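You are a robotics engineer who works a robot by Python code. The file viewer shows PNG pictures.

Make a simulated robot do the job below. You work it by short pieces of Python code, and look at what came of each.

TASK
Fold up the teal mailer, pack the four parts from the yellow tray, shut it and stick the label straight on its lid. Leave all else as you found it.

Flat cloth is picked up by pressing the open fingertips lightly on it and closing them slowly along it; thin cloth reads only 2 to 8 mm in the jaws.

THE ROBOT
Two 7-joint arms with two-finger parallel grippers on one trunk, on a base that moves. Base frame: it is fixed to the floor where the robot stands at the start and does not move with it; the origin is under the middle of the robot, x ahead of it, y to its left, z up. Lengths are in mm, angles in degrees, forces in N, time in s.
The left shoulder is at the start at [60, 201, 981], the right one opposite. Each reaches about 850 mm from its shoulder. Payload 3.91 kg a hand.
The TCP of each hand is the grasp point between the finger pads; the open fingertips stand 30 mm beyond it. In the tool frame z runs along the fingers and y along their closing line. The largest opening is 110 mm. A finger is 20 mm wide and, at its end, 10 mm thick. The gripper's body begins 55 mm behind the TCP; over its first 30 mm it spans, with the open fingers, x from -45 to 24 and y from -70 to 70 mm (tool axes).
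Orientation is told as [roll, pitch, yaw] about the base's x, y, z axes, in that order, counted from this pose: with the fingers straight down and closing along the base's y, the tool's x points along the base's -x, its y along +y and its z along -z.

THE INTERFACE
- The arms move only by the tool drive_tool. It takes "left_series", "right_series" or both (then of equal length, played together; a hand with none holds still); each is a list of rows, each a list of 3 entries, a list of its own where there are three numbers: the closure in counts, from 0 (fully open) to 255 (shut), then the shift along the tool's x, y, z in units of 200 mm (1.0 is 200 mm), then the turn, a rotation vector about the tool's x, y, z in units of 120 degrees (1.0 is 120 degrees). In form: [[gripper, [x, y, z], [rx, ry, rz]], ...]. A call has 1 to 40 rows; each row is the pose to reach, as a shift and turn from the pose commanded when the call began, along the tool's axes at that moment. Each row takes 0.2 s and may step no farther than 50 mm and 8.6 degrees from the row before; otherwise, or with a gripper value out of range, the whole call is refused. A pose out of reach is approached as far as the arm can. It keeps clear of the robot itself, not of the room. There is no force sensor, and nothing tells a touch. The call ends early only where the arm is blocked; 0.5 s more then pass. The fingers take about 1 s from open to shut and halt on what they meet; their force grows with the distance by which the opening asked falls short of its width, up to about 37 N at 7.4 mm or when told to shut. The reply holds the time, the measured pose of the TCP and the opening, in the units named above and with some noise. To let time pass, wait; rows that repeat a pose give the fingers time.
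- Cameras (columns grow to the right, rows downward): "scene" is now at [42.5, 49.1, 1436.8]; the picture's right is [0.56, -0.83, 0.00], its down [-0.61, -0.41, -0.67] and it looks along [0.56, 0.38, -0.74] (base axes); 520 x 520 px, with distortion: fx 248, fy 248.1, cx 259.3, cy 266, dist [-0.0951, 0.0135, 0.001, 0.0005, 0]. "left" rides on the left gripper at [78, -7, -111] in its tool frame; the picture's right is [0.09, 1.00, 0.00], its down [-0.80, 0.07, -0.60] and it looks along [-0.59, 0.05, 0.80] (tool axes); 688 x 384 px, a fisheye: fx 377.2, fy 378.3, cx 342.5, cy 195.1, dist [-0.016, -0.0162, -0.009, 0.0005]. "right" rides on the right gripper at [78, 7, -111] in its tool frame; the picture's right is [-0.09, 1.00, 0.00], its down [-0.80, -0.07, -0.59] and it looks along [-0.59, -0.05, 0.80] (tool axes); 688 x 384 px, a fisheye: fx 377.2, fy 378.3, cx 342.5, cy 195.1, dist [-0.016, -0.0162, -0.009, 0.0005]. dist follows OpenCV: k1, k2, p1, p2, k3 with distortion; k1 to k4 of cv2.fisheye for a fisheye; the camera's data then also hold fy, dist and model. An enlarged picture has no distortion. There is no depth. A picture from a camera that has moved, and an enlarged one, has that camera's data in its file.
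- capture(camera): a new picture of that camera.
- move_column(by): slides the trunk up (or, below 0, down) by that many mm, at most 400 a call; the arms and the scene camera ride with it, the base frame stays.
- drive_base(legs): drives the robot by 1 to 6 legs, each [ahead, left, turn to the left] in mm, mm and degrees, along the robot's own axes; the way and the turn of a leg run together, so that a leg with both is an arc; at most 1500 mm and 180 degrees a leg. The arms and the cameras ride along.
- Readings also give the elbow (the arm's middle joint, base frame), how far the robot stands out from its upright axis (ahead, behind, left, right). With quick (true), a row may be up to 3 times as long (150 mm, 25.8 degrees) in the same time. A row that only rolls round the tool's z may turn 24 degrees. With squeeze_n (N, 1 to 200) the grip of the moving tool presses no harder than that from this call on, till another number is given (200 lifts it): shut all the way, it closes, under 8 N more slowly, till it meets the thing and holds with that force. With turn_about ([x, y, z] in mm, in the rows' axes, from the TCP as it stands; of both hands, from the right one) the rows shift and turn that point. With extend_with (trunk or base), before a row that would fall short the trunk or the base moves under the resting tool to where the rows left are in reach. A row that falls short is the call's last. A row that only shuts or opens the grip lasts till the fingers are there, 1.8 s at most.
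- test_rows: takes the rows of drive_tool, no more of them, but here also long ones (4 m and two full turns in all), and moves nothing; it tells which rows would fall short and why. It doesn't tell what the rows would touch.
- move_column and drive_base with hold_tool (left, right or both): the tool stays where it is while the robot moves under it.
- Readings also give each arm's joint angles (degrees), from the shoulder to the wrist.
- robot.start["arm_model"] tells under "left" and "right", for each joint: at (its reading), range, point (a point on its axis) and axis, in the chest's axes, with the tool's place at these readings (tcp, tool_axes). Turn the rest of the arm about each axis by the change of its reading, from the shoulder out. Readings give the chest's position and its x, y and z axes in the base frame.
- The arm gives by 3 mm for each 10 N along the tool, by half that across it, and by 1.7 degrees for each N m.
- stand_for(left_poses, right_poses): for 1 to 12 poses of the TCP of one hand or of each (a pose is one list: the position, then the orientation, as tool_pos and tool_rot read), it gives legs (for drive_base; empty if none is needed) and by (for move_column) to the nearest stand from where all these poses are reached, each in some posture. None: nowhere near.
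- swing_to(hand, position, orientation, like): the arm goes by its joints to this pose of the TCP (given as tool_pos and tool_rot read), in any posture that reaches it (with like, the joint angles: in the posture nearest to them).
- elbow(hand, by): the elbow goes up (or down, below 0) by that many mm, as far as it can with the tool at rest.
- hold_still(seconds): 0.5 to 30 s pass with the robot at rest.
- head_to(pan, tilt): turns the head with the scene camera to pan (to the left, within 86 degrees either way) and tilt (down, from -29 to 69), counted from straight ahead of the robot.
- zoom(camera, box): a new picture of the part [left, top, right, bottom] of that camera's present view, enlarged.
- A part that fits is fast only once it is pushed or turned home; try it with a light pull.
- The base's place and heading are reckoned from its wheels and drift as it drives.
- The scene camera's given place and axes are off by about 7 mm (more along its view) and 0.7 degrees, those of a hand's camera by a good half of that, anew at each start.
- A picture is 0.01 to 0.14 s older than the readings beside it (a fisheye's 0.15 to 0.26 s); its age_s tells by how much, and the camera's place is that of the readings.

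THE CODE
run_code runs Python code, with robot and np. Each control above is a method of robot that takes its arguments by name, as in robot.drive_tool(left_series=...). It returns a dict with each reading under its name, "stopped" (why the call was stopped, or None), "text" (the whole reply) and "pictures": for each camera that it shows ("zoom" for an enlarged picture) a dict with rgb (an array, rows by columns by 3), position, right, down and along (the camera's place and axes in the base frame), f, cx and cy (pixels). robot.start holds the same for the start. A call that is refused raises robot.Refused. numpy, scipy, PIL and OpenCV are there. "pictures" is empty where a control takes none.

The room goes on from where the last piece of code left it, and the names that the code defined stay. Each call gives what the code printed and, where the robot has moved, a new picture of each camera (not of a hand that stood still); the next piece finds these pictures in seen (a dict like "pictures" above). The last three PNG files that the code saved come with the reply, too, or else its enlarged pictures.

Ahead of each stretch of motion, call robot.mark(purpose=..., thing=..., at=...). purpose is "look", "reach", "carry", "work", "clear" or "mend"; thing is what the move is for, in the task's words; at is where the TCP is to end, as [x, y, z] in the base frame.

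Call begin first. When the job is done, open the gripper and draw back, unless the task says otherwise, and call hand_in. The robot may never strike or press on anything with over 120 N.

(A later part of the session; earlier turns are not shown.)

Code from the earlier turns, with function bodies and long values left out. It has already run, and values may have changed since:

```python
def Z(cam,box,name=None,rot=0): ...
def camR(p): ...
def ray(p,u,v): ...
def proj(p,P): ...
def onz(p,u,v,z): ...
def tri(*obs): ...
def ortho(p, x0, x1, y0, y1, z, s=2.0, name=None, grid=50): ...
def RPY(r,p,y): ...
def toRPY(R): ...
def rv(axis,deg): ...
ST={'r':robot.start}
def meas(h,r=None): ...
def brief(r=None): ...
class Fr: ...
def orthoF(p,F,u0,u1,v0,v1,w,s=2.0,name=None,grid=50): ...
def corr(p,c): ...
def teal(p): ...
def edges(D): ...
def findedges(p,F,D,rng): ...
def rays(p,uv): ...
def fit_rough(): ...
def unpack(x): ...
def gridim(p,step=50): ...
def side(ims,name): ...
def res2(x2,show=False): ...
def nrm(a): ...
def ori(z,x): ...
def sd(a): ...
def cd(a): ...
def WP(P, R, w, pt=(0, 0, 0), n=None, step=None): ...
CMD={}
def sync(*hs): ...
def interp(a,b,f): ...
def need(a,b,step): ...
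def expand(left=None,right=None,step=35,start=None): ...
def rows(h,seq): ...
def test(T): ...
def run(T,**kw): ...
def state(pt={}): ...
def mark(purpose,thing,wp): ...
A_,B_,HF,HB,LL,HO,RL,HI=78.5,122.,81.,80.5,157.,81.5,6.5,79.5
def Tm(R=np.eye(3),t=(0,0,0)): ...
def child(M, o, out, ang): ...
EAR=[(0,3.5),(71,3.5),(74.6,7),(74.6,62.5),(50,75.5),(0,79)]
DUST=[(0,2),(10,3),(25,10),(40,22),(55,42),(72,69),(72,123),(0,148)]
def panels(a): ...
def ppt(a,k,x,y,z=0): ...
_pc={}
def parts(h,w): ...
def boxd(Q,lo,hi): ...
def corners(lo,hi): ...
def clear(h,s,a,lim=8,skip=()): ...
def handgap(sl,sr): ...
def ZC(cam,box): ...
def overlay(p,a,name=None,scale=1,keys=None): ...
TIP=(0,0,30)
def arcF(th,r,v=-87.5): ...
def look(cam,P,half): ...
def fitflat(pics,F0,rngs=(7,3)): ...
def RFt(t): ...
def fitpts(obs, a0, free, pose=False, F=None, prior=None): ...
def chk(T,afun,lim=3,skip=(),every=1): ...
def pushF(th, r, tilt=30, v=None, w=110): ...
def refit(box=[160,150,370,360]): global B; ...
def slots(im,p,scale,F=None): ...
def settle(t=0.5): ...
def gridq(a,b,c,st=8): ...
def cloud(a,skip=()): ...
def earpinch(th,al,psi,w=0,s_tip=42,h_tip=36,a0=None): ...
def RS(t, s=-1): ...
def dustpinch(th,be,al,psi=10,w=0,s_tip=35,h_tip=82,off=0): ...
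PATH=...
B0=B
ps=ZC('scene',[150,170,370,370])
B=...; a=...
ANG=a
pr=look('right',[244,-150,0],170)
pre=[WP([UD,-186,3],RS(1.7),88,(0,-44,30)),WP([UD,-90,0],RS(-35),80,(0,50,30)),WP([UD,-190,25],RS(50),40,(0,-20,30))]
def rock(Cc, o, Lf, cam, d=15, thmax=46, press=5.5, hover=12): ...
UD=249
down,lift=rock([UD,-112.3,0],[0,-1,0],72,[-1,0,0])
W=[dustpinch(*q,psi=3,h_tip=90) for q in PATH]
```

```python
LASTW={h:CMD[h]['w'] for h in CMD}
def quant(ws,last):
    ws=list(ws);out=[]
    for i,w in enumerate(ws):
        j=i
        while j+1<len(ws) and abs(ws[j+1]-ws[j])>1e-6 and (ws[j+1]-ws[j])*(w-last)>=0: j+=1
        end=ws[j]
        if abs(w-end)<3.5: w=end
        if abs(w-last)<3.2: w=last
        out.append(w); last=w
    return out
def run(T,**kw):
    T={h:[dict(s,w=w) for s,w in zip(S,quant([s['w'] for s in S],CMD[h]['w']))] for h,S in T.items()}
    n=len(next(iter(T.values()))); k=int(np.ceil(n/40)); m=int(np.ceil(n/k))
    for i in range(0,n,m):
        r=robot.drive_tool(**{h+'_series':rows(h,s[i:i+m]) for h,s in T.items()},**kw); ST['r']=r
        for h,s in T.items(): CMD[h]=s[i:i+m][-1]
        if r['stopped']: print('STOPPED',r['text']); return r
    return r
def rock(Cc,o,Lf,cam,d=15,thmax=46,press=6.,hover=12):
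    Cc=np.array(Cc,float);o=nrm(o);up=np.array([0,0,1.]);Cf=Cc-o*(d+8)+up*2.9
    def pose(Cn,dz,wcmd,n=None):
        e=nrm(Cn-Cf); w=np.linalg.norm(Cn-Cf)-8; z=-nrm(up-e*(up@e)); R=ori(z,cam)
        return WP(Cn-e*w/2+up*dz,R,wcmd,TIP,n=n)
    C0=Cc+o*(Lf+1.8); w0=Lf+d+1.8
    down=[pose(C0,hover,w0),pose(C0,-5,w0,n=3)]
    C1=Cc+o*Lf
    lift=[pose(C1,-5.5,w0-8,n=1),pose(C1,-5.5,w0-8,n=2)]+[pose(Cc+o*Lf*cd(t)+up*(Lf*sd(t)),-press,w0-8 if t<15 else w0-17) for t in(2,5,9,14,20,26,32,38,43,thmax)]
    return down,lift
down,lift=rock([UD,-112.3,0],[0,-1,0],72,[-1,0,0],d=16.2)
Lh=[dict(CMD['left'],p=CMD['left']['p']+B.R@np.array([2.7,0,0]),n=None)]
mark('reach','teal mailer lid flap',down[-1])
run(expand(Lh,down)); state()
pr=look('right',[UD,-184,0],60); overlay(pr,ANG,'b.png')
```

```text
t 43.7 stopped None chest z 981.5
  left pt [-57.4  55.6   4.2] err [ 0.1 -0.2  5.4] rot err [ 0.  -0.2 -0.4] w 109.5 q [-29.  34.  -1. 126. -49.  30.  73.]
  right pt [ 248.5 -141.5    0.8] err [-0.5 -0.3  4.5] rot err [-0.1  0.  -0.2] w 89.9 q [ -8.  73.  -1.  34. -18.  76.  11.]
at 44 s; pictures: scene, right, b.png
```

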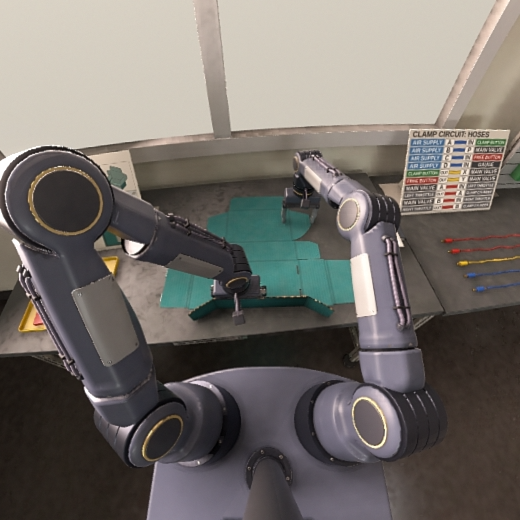

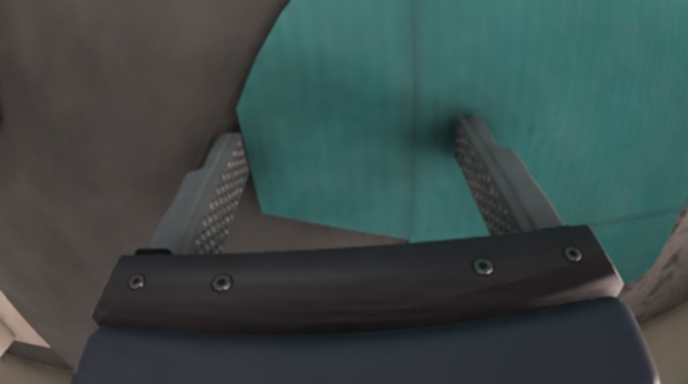

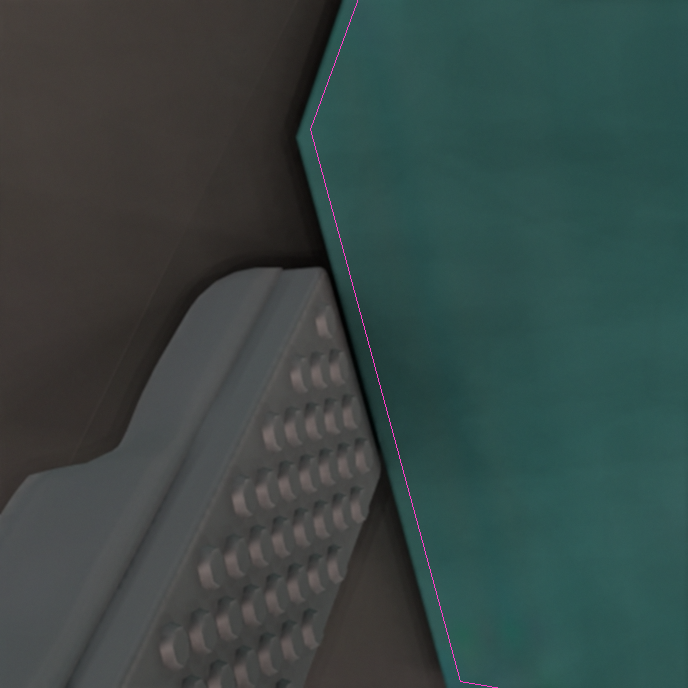

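```python
mark('work','teal mailer lid flap',lift[-1])
run(expand(None,lift),squeeze_n=13); state()
pr=look('right',[UD,-150,30],150); overlay(pr,dict(ANG,dR=45),'b.png')
ps=look('scene',[UD,-150,20],35); overlay(ps,dict(ANG,dR=45),'a.png',1.5)
```

```text
t 46.6 stopped None chest z 981.3
  left pt [-57.3  55.2   3.4] err [ 0.1 -0.7  4.6] rot err [ 0.  -0.1  0.1] w 109.6 q [-28.  34.  -1. 126. -50.  30.  73.]
  right pt [ 249.  -129.4   26.5] err [-0.2 -1.6  3.4] rot err [ 1.7 -0.6 -0.3] w 72.2 q [-19.  93. -16.   2. -34. 100.  16.]
at 47 s; pictures: scene, right, b.png, a.png
```

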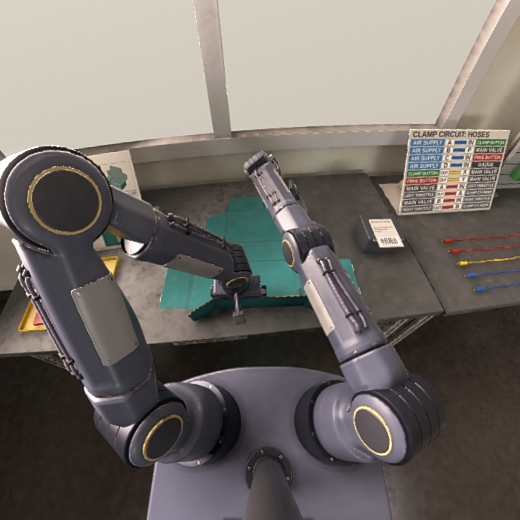

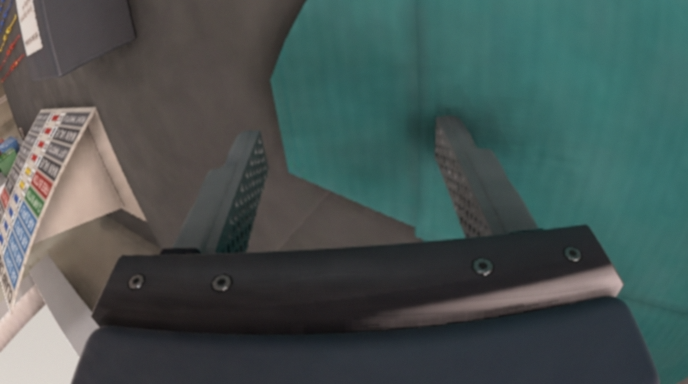

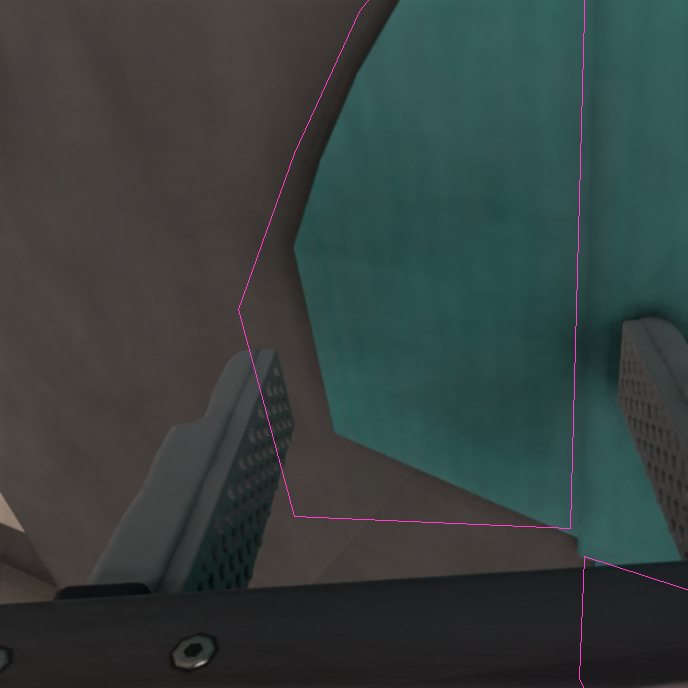

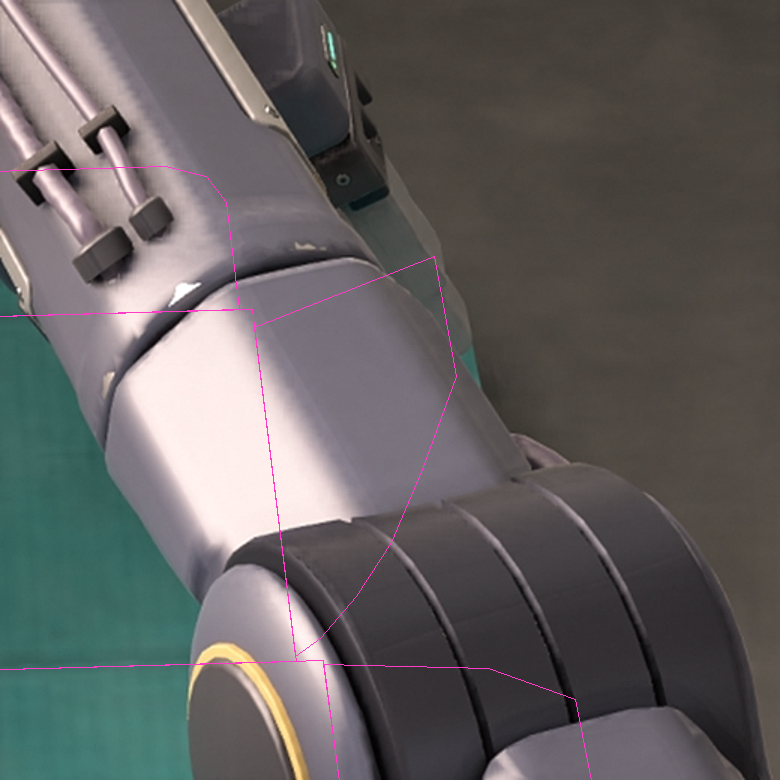

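```python
settle()
pr=look('right',[UD,-150,30],150); overlay(pr,dict(ANG,dR=14),'b.png',1.5)
```

```text
at 47 s; pictures: scene, b.png
```

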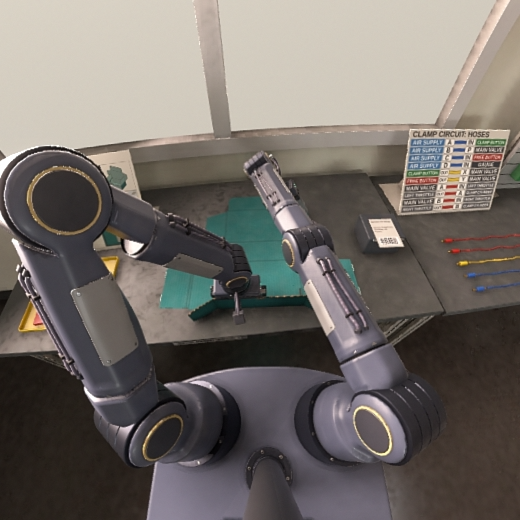

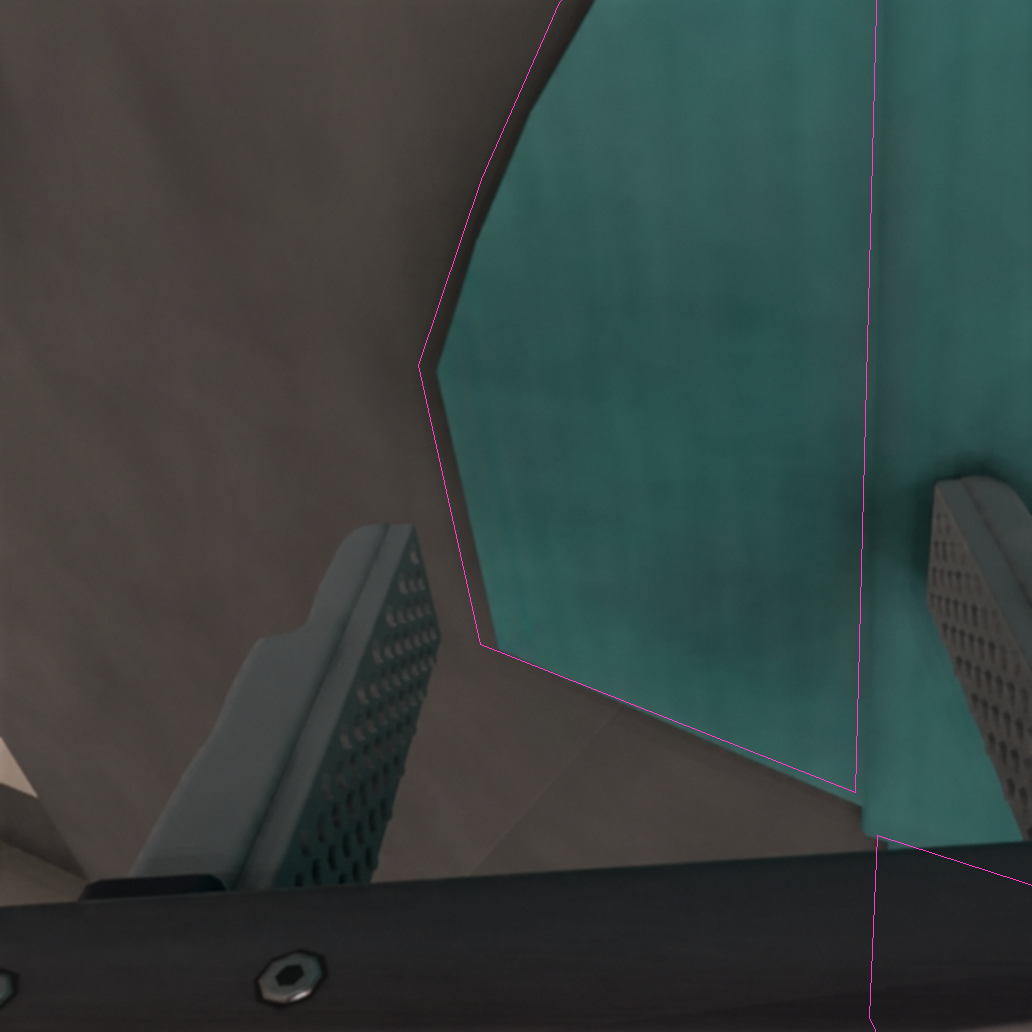

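```python
refit([150,160,370,380])
a,G=fitpts([(pr,(437/1.5,373/1.5),'dR',(72,69,1.2)),(pr,(499/1.5,650/1.5),'dR',(72,123,1.2)),(pr,(861/1.5,806/1.5),'dR',(0,148,1.2))],dict(ANG,dR=12),['dR'])
a,G=fitpts([(pr,(437/1.5,373/1.5),'dR',(72,69,1.2)),(pr,(499/1.5,650/1.5),'dR',(72,123,1.2)),(pr,(861/1.5,806/1.5),'dR',(0,148,1.2))],dict(ANG,dR=12),['dR'],pose=True)
print(G.o-B.o, B.l(G.w([250,-150,0])))
state()
```

```text
blank [518.7 461.2 780.7] 6.019960591125817 57 0.08
{'dR': 12.0} pose  res [1.1 0.9 1.  1.  3.4 0.7]
{'dR': 9.8} pose [ 0.2 -4.1  0.2] res [-0.1  0.3 -0.2 -0.5  0.3  0.2]
[ 0.6 -4.   0. ] [ 250.6 -153.3    0. ]
t 47.1 stopped None chest z 981.0
  left pt [-57.   54.4   3.4] err [ 0.1 -0.7  4.6] rot err [ 0.  -0.1  0.1] w 109.6 q [-28.  34.  -1. 126. -49.  30.  73.]
  right pt [ 247.3 -133.6   26.4] err [-0.2 -1.6  3.4] rot err [ 1.8 -0.6 -0.4] w 72.2 q [-19.  93. -16.   2. -34. 100.  16.]
at 47 s; pictures: 209_zoom.png
```

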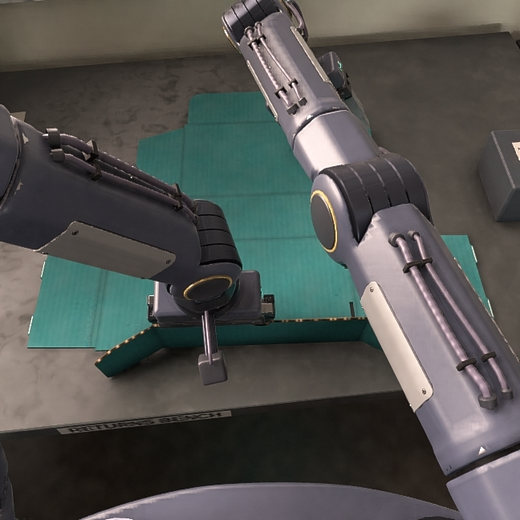

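```python
UD=249
def low(P,t,w,s=-1,n=None):
    # outer (lower) pad's tip edge at P, hand pointing inward by t
    return WP(P,RS(t,s),w,(0,s*w/2,30),n=n)
Rr=[low([UD-4,-178,58],-18,72),low([UD-3,-198,42],15,48),low([UD,-197,16],48,40),low([UD,-192,9],50,40,n=2)]
T=expand(None,Rr); test(T); chk(T,dict(ANG,dR=12),10)
```

```text
test: 14 rows; every row is in reach
right 11 [('f-', 'table', 8.6)]
right 12 [('f-', 'table', 5.0)]
right 13 [('f-', 'table', 1.3)]
at 47 s; pictures: scene
```

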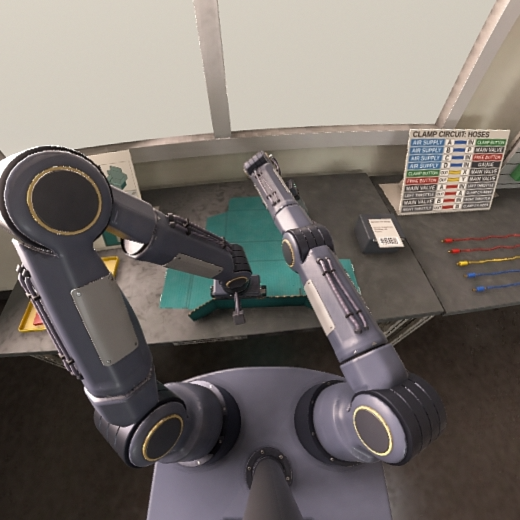

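```python
mark('reach','teal mailer lid flap',Rr[-1])
run(T,squeeze_n=200); settle(); state()
pr=look('right',[UD,-170,10],130); overlay(pr,dict(ANG,dR=12),'b.png',1.5)
ps=look('scene',[UD,-170,20],30); overlay(ps,dict(ANG,dR=12),'a.png',1.5)
```

```text
t 50.9 stopped None chest z 981.0
  left pt [-57.   54.3   3.4] err [ 0.1 -0.7  4.6] rot err [ 0.  -0.1 -0. ] w 109.6 q [-28.  34.  -1. 126. -49.  30.  73.]
  right pt [ 247.6 -193.2    7.8] err [-1.6 -2.3 -1.5] rot err [ 1.8 -0.3 -0.2] w 39.9 q [ 17.  79.  22.  21.   9.  88. -13.]
at 51 s; pictures: scene, right, b.png, a.png
```

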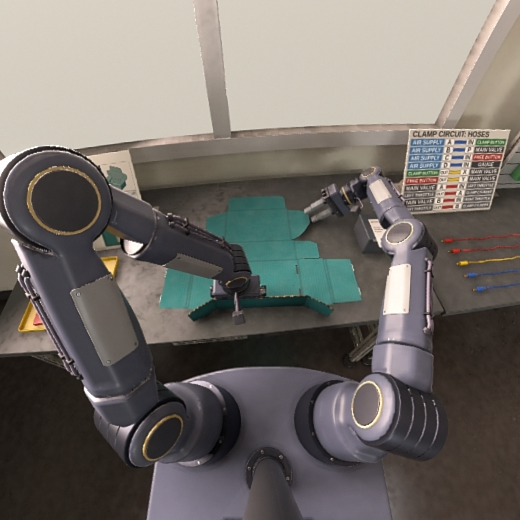

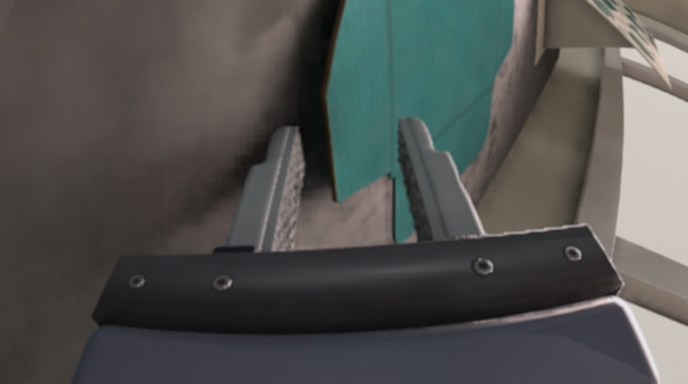

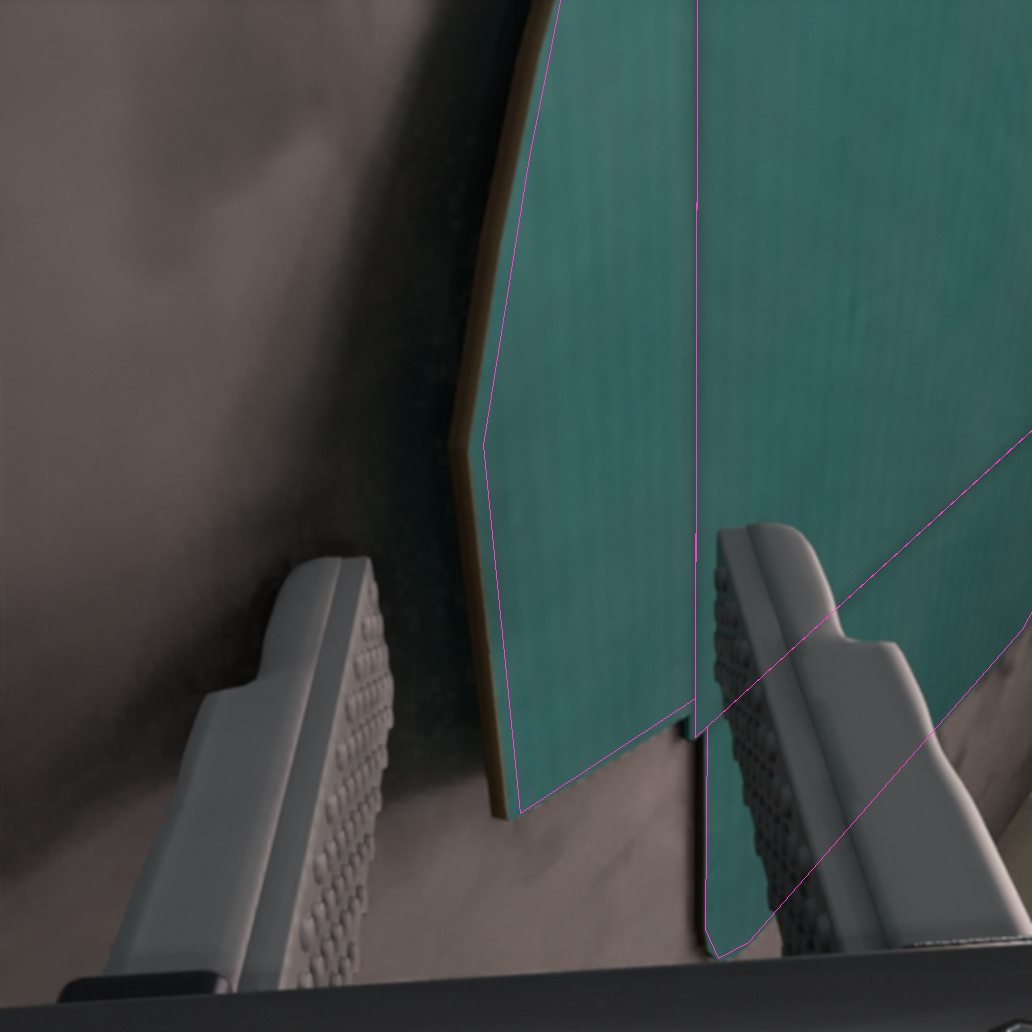

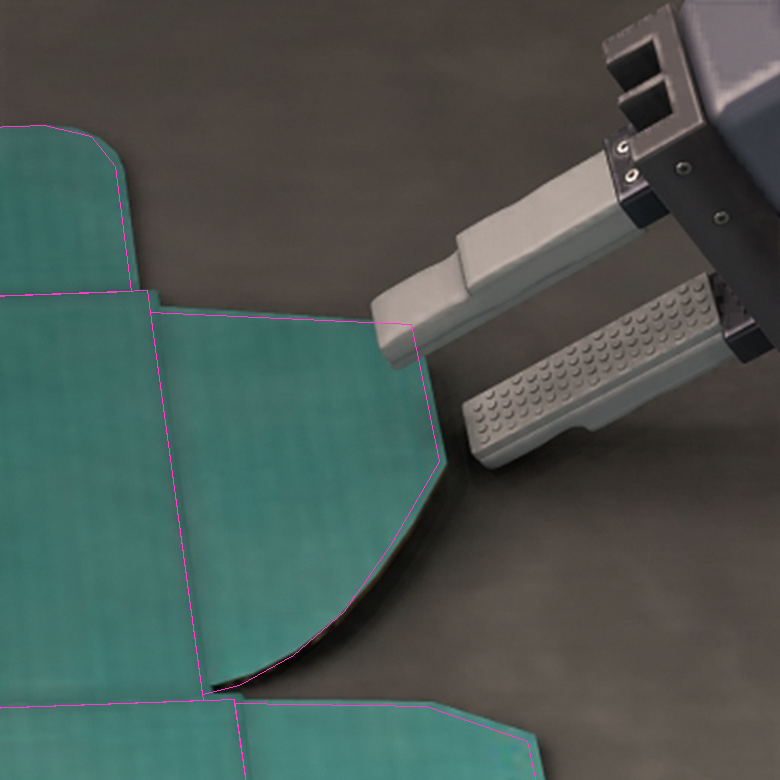

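```python
sync('right')
import inspect
def panels(a):
    g=lambda k:a.get(k,0.); M0=a.get('M',np.eye(4))@Tm(t=(0,0,1.4)); P={}
    rect=lambda l,h:[(0,-h),(l,-h),(l,h),(0,h)]
    P['base']=(M0,[(-A_,-B_),(A_,-B_),(A_,B_),(-A_,B_)])
    Mf=child(M0,(-A_,0),(-1,0),g('f'));P['f']=(Mf,rect(HF,119.7))
    Mb=child(M0,(A_,0),(1,0),g('b'));P['b']=(Mb,rect(HB,119.7))
    Ml=child(Mb,(HB,0),(1,0),g('lid'));P['lid']=(Ml,rect(LL,112.5))
    P['tuck']=(child(Ml,(LL,0),(1,0),g('tuck')),[(0,-107),(55,-107),(69,-101),(75,-87),(75,87),(69,101),(55,107),(0,107)])
    for s,n in((1,'L'),(-1,'R')):
        P['ef'+n]=(child(Mf,(0,-s*119.7),(0,-s),g('ef'+n)),[(x,s*y) for x,y in EAR])
        P['eb'+n]=(child(Mb,(0,s*119.7),(0,s),g('eb'+n)),[(x,-s*y) for x,y in EAR])
        P['d'+n]=(child(Ml,(0,s*112.5),(0,s),g('d'+n)),[(x,-s*y) for x,y in DUST])
        Mo=child(M0,(0,s*B_),(0,s),g('o'+n));P['o'+n]=(Mo,rect(HO,80))
        Mr=child(Mo,(HO,0),(1,0),g('r'+n));P['r'+n]=(Mr,rect(RL,76))
        P['i'+n]=(child(Mr,(RL,0),(1,0),g('i'+n)),[(0,-76),(HI,-73.3),(HI,73.3),(0,76)])
    return P
DUST=[(0,4),(10,5),(25,12),(40,24),(55,43),(71.3,69),(71.3,123.5),(0,150)]; _pc.clear()
DP=lambda t,b,al,**k: dustpinch(t,b,al,psi=3,h_tip=90,**k)
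Rr=[low([UD,-178,8.7],52,40,n=2),low([UD,-162,12],55,40,n=2),DP(1,0,32,w=40,off=19),DP(1,0,32,w=0,off=0)]
Rr[-1]['n']=3; Rr[-2]['n']=2
T=expand(None,Rr); test(T); chk(T,ANG,3,skip=('dR',))
mark('reach','teal mailer lid flap',Rr[-1])
run(T); settle(); state()
pr=look('right',[UD,-150,20],170); overlay(pr,dict(ANG,dR=32,b=1),'b.png',1.5)
ps=look('scene',[UD-30,-150,20],45); overlay(ps,dict(ANG,dR=32,b=1),'a.png',1.5)
```

```text
test: 9 rows; every row is in reach
right 0 [('f-', 'table', 0.4)]
right 1 [('f-', 'table', 0.8)]
right 2 [('f-', 'table', 2.3)]
t 53.6 stopped None chest z 979.7
  left pt [-57.4  54.4   3.3] err [-0.2 -0.5  4.6] rot err [-0.   0.1 -0.4] w 109.6 q [-28.  34.  -1. 126. -49.  30.  73.]
  right pt [ 246.1 -141.2   22.5] err [-2.3  0.9 -0.5] rot err [0.3 0.1 0.4] w 2.5 q [ 13.  86.  25.  12.  12.  95. -13.]
at 54 s; pictures: scene, right, b.png, a.png
```

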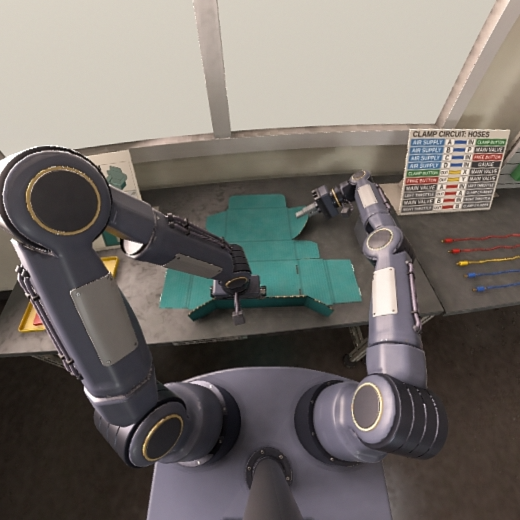

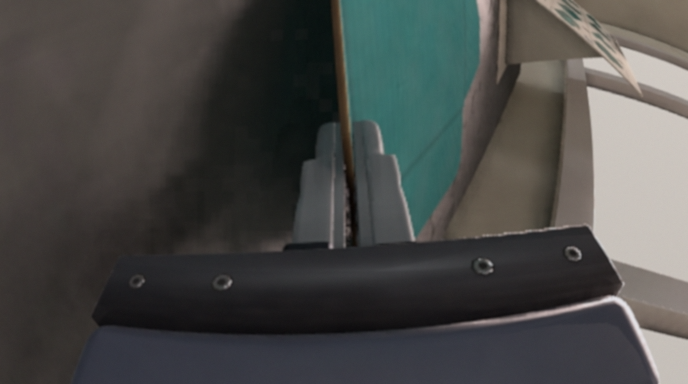

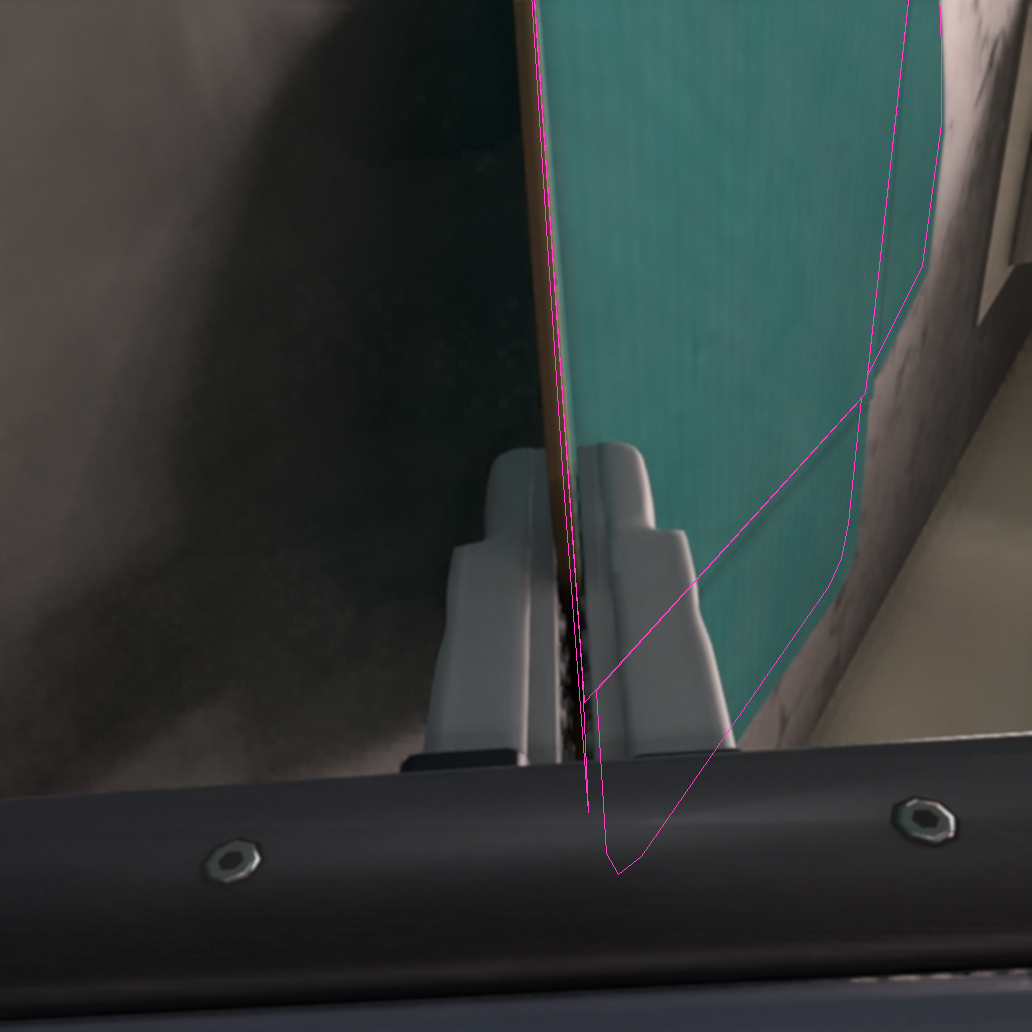

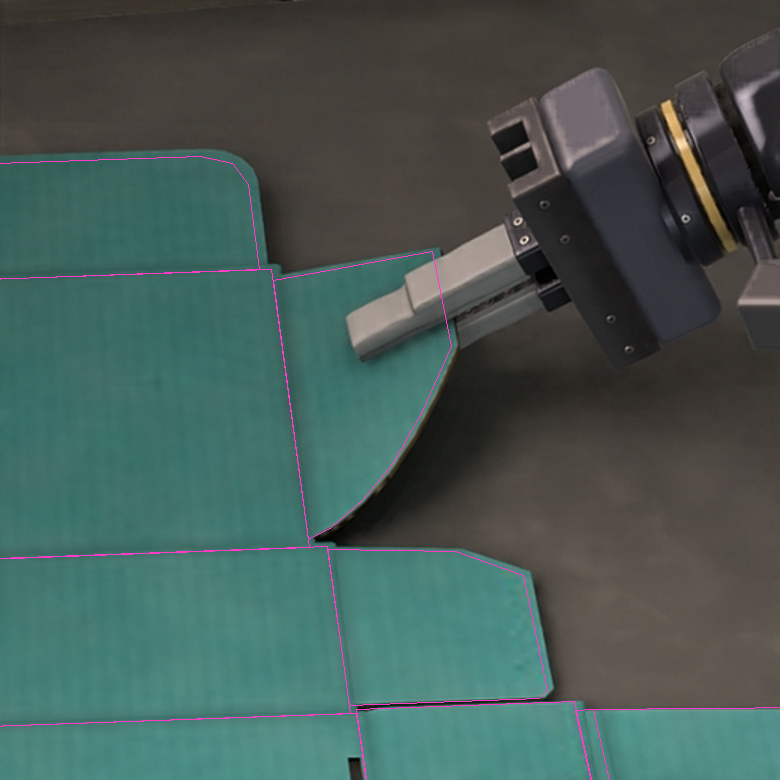

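```python
sync('right')
def attach(h,a,k,cmd=False):
    p,R=(CMD[h]['p'],CMD[h]['R']) if cmd else meas(h)
    return np.linalg.inv(panels(a)[k][0])@Tm(B.R.T@R,B.l(p))
def held(G,a,k,w=0,dp=(0,0,0),n=None):
    M=panels(a)[k][0]@G; return WP(M[:3,3]+np.array(dp),M[:3,:3],w,n=n)
GD=attach('right',dict(b=1,dR=32),'dR'); print(GD)
P1=[(t,0,np.interp(t,[0,90],[32,20])) for t in np.arange(6,91,6)]
Rr=[held(GD,dict(b=t,lid=b,dR=al),'dR') for t,b,al in P1]
T=expand(None,Rr); test(T)
mark('work','teal mailer back wall',Rr[-1])
run(T); settle(); state()
a=dict(ANG,b=90,dR=20)
ps=ZC('scene',[150,130,390,370]); overlay(ps,a,'a.png',2)
pr=look('right',[78,-120,60],250); overlay(pr,a,'b.png',1.5)
```

```text
[[ 0.1  0.  -1.  64. ]
 [-1.  -0.  -0.1 89.3]
 [-0.   1.   0.   0.1]
 [ 0.   0.   0.   1. ]]
test: 15 rows; every row is in reach
t 57.5 stopped None chest z 981.4
  left pt [-57.9  54.3   3.5] err [-0.7 -0.7  4.7] rot err [-0.   0.  -0.7] w 109.6 q [-28.  34.  -0. 126. -50.  30.  72.]
  right pt [  57.4 -171.5  172.4] err [0.8 1.1 1.2] rot err [-0.7 -0.9 -0.3] w 2.5 q [  68.   63.   73.  106.   13.   38. -104.]
at 57 s; pictures: scene, right, a.png, b.png
```

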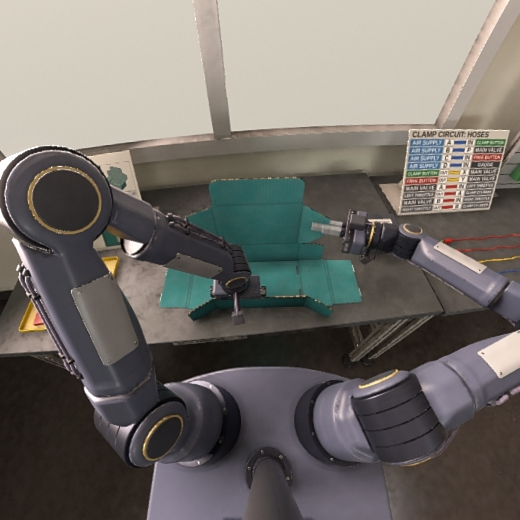

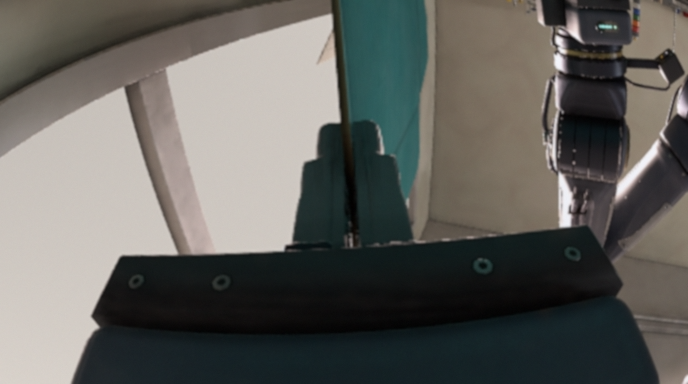

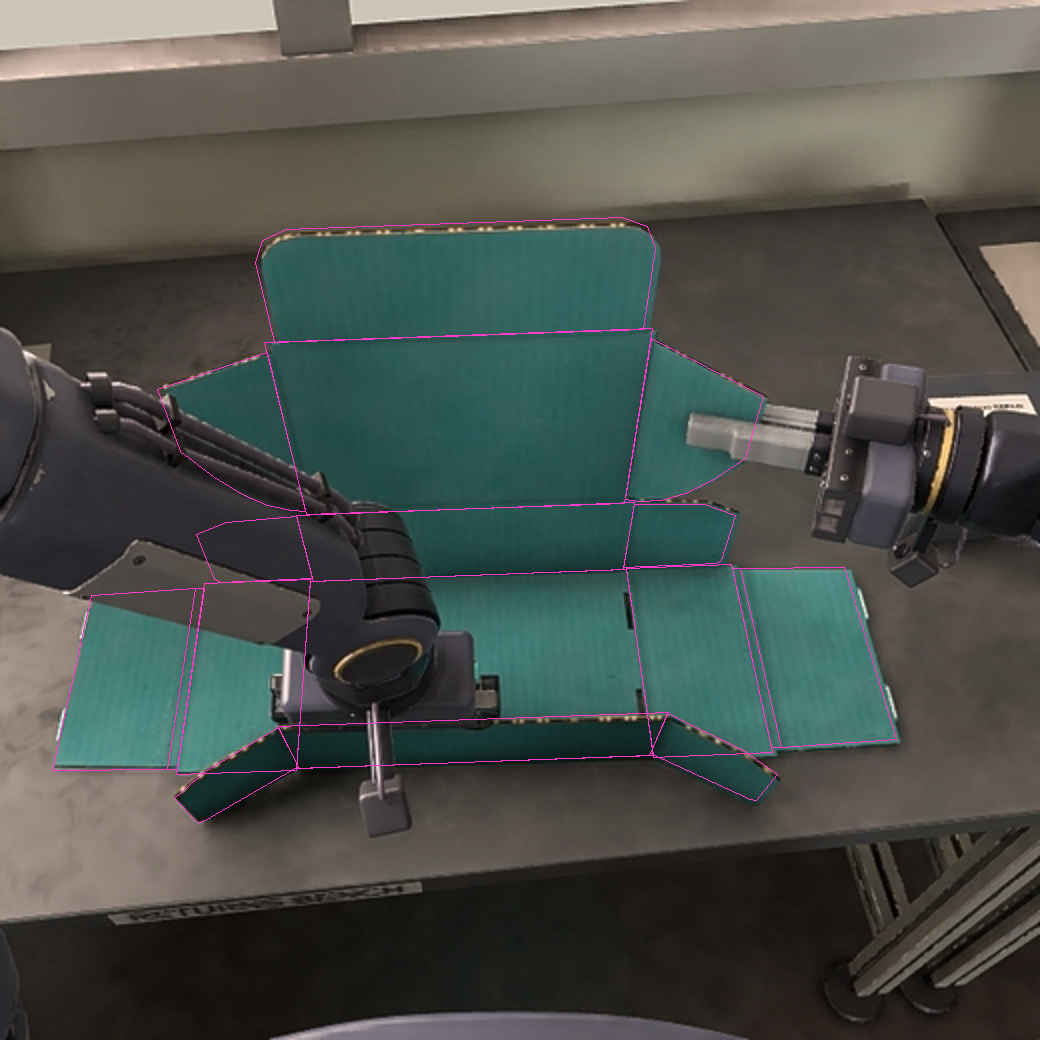

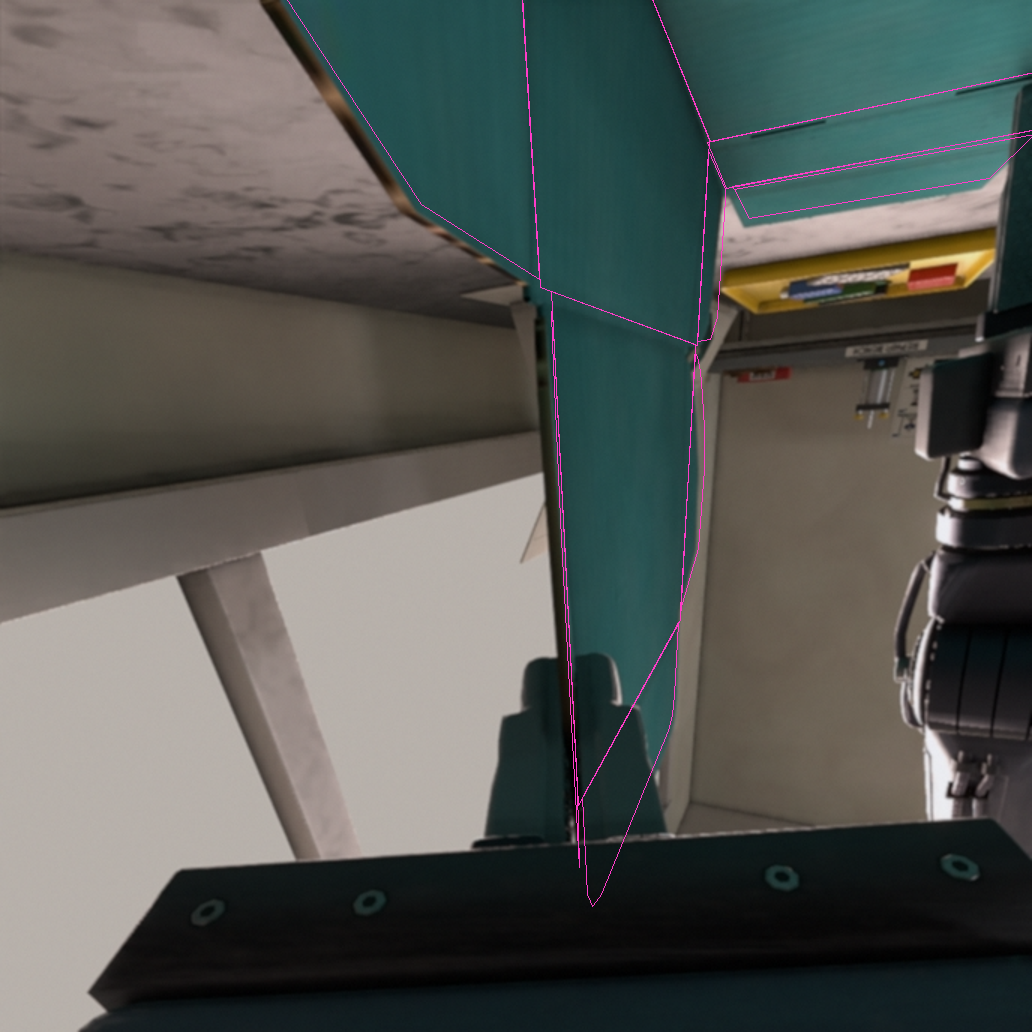

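```python
print(ST['r']['right_elbow'],B.l(ST['r']['right_elbow']))
def gam(t): return np.interp(t,[90,110,160],[90,94,95])
def HB_(t,**k): return held(GD,dict(b=t,lid=gam(t)-t,dR=20),'dR',**k)
Rr=[HB_(t) for t in(96,103,110,117,124,131,138,144,149)]
T=expand(None,Rr); test(expand(None,Rr+[HB_(160)]))
a=dict(ANG,b=160,lid=gam(160)-160,dR=20); print(clear('right',HB_(160),a,20,skip=('dR',)),clear('left',CMD['left'],a,20,skip=('base','f','efL','oL')))
mark('work','teal mailer back wall',Rr[-1])
run(T); state(); print(B.l(ST['r']['right_elbow']))
a=dict(ANG,b=147,lid=gam(147)-147,dR=20,ebL=-25,ebR=-25)
ps=ZC('scene',[150,130,390,370]); overlay(ps,a,'a.png',2)
pr=look('right',[40,-120,30],250); overlay(pr,a,'b.png',1.5)
```

```text
[301.1, -91.3, 1026.0] [-274.4 -526.6  245.3]
test: 10 rows; every row is in reach
[('cam', 'table', 12.7), ('cam', 'iR', 10.5)] [('f+', 'table', -2.9), ('f-', 'table', -2.9)]
t 59.7 stopped None chest z 981.5
  left pt [-57.9  54.2   3.5] err [-0.8 -0.8  4.7] rot err [-0.  -0.2 -0.7] w 109.6 q [-28.  34.  -1. 126. -50.  30.  73.]
  right pt [ -22.5 -171.1  137.2] err [-2.7  1.5  7.2] rot err [-0.4 -1.7 -0.2] w 2.3 q [  82.   69.   74.  120.    8.   35. -115.]
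[-338.6 -542.   210.2]
at 60 s; pictures: scene, right, a.png, b.png
```

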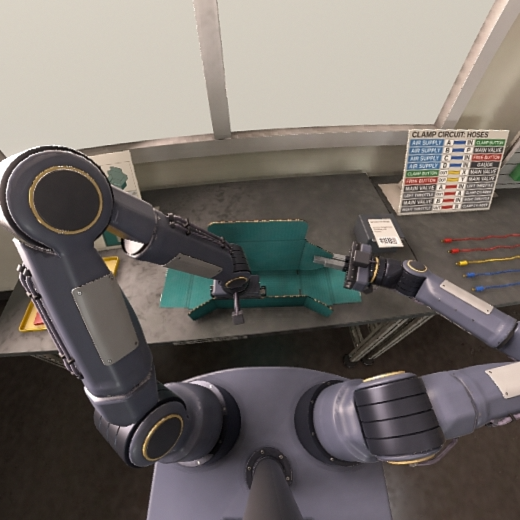

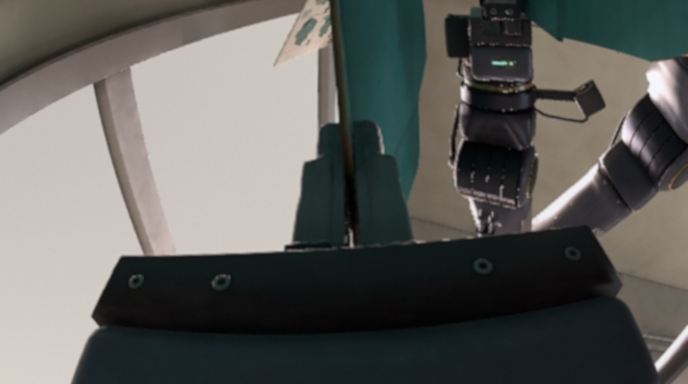

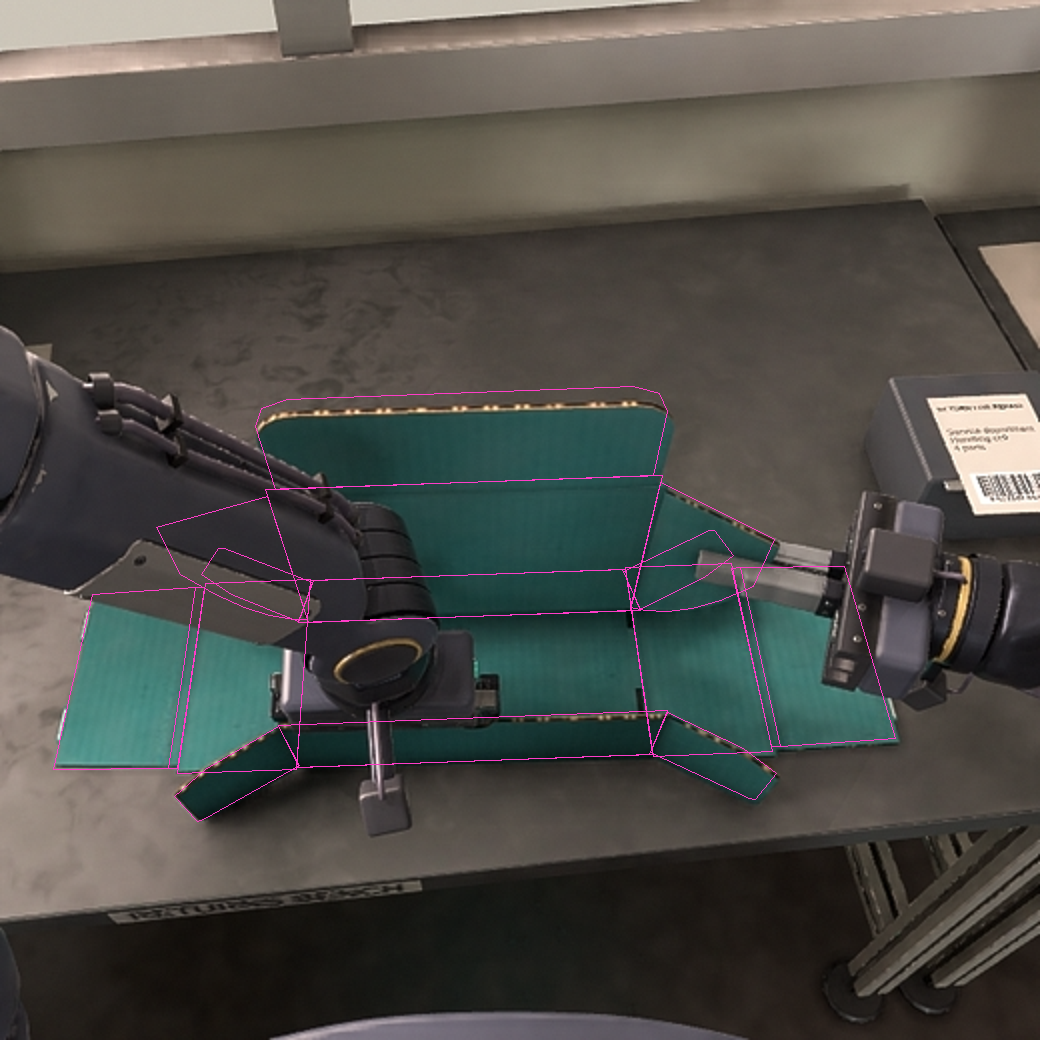

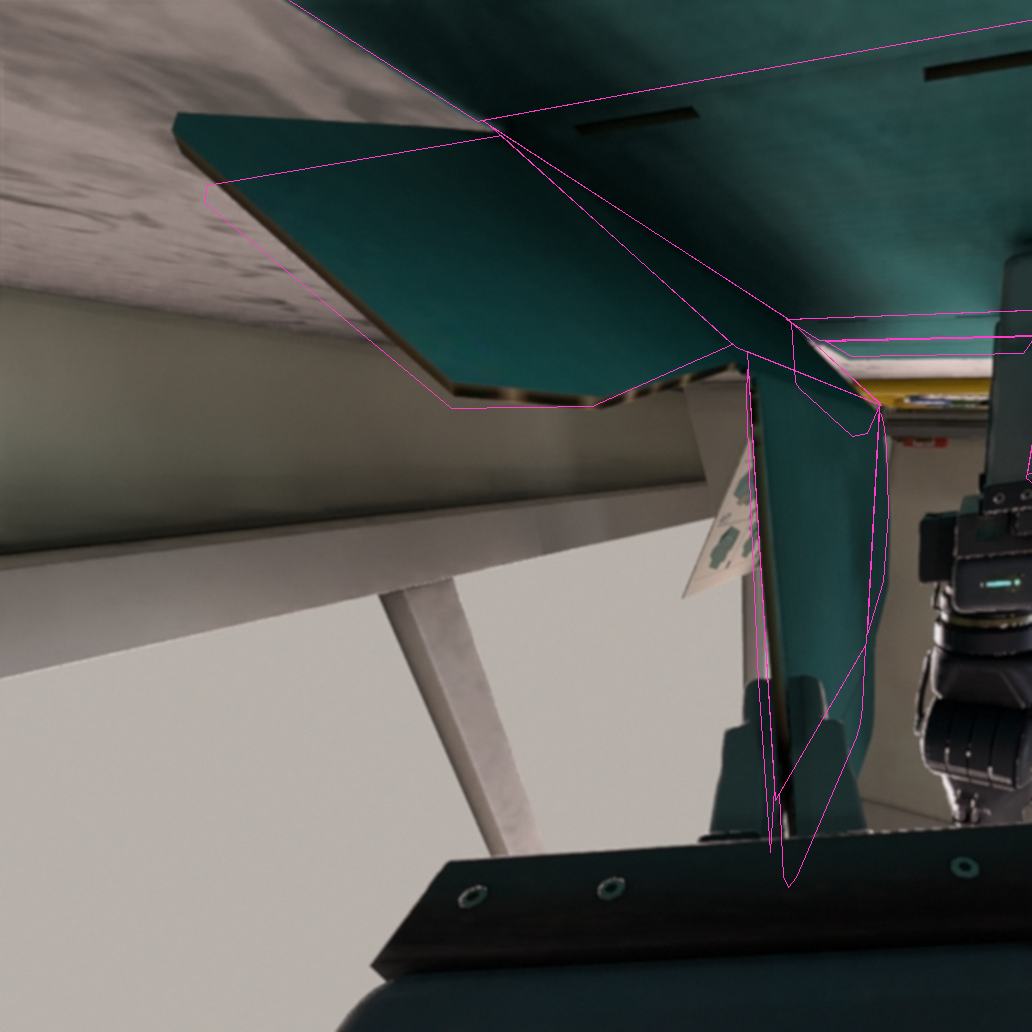

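```python
Rr=[HB_(t) for t in(153,157,161)]
mark('work','teal mailer back wall',Rr[-1])
run(expand(None,Rr)); state()
a=dict(ANG,b=153,lid=gam(153)-153,dR=20,ebL=-50,ebR=-50)
pr=look('right',[40,-120,30],250); overlay(pr,a,'b.png',1.5)
```

```text
t 61.4 stopped None chest z 981.5
  left pt [-57.9  54.2   3.5] err [-0.9 -0.7  4.7] rot err [ 0.1 -0.3 -0.7] w 109.6 q [-28.  34.  -1. 126. -50.  30.  73.]
  right pt [ -31.4 -170.8  123.5] err [-4.2  1.8  8.9] rot err [-0.5 -1.9 -0.1] w 2.6 q [  83.   71.   73.  120.    7.   35. -116.]
at 62 s; pictures: scene, right, b.png
```

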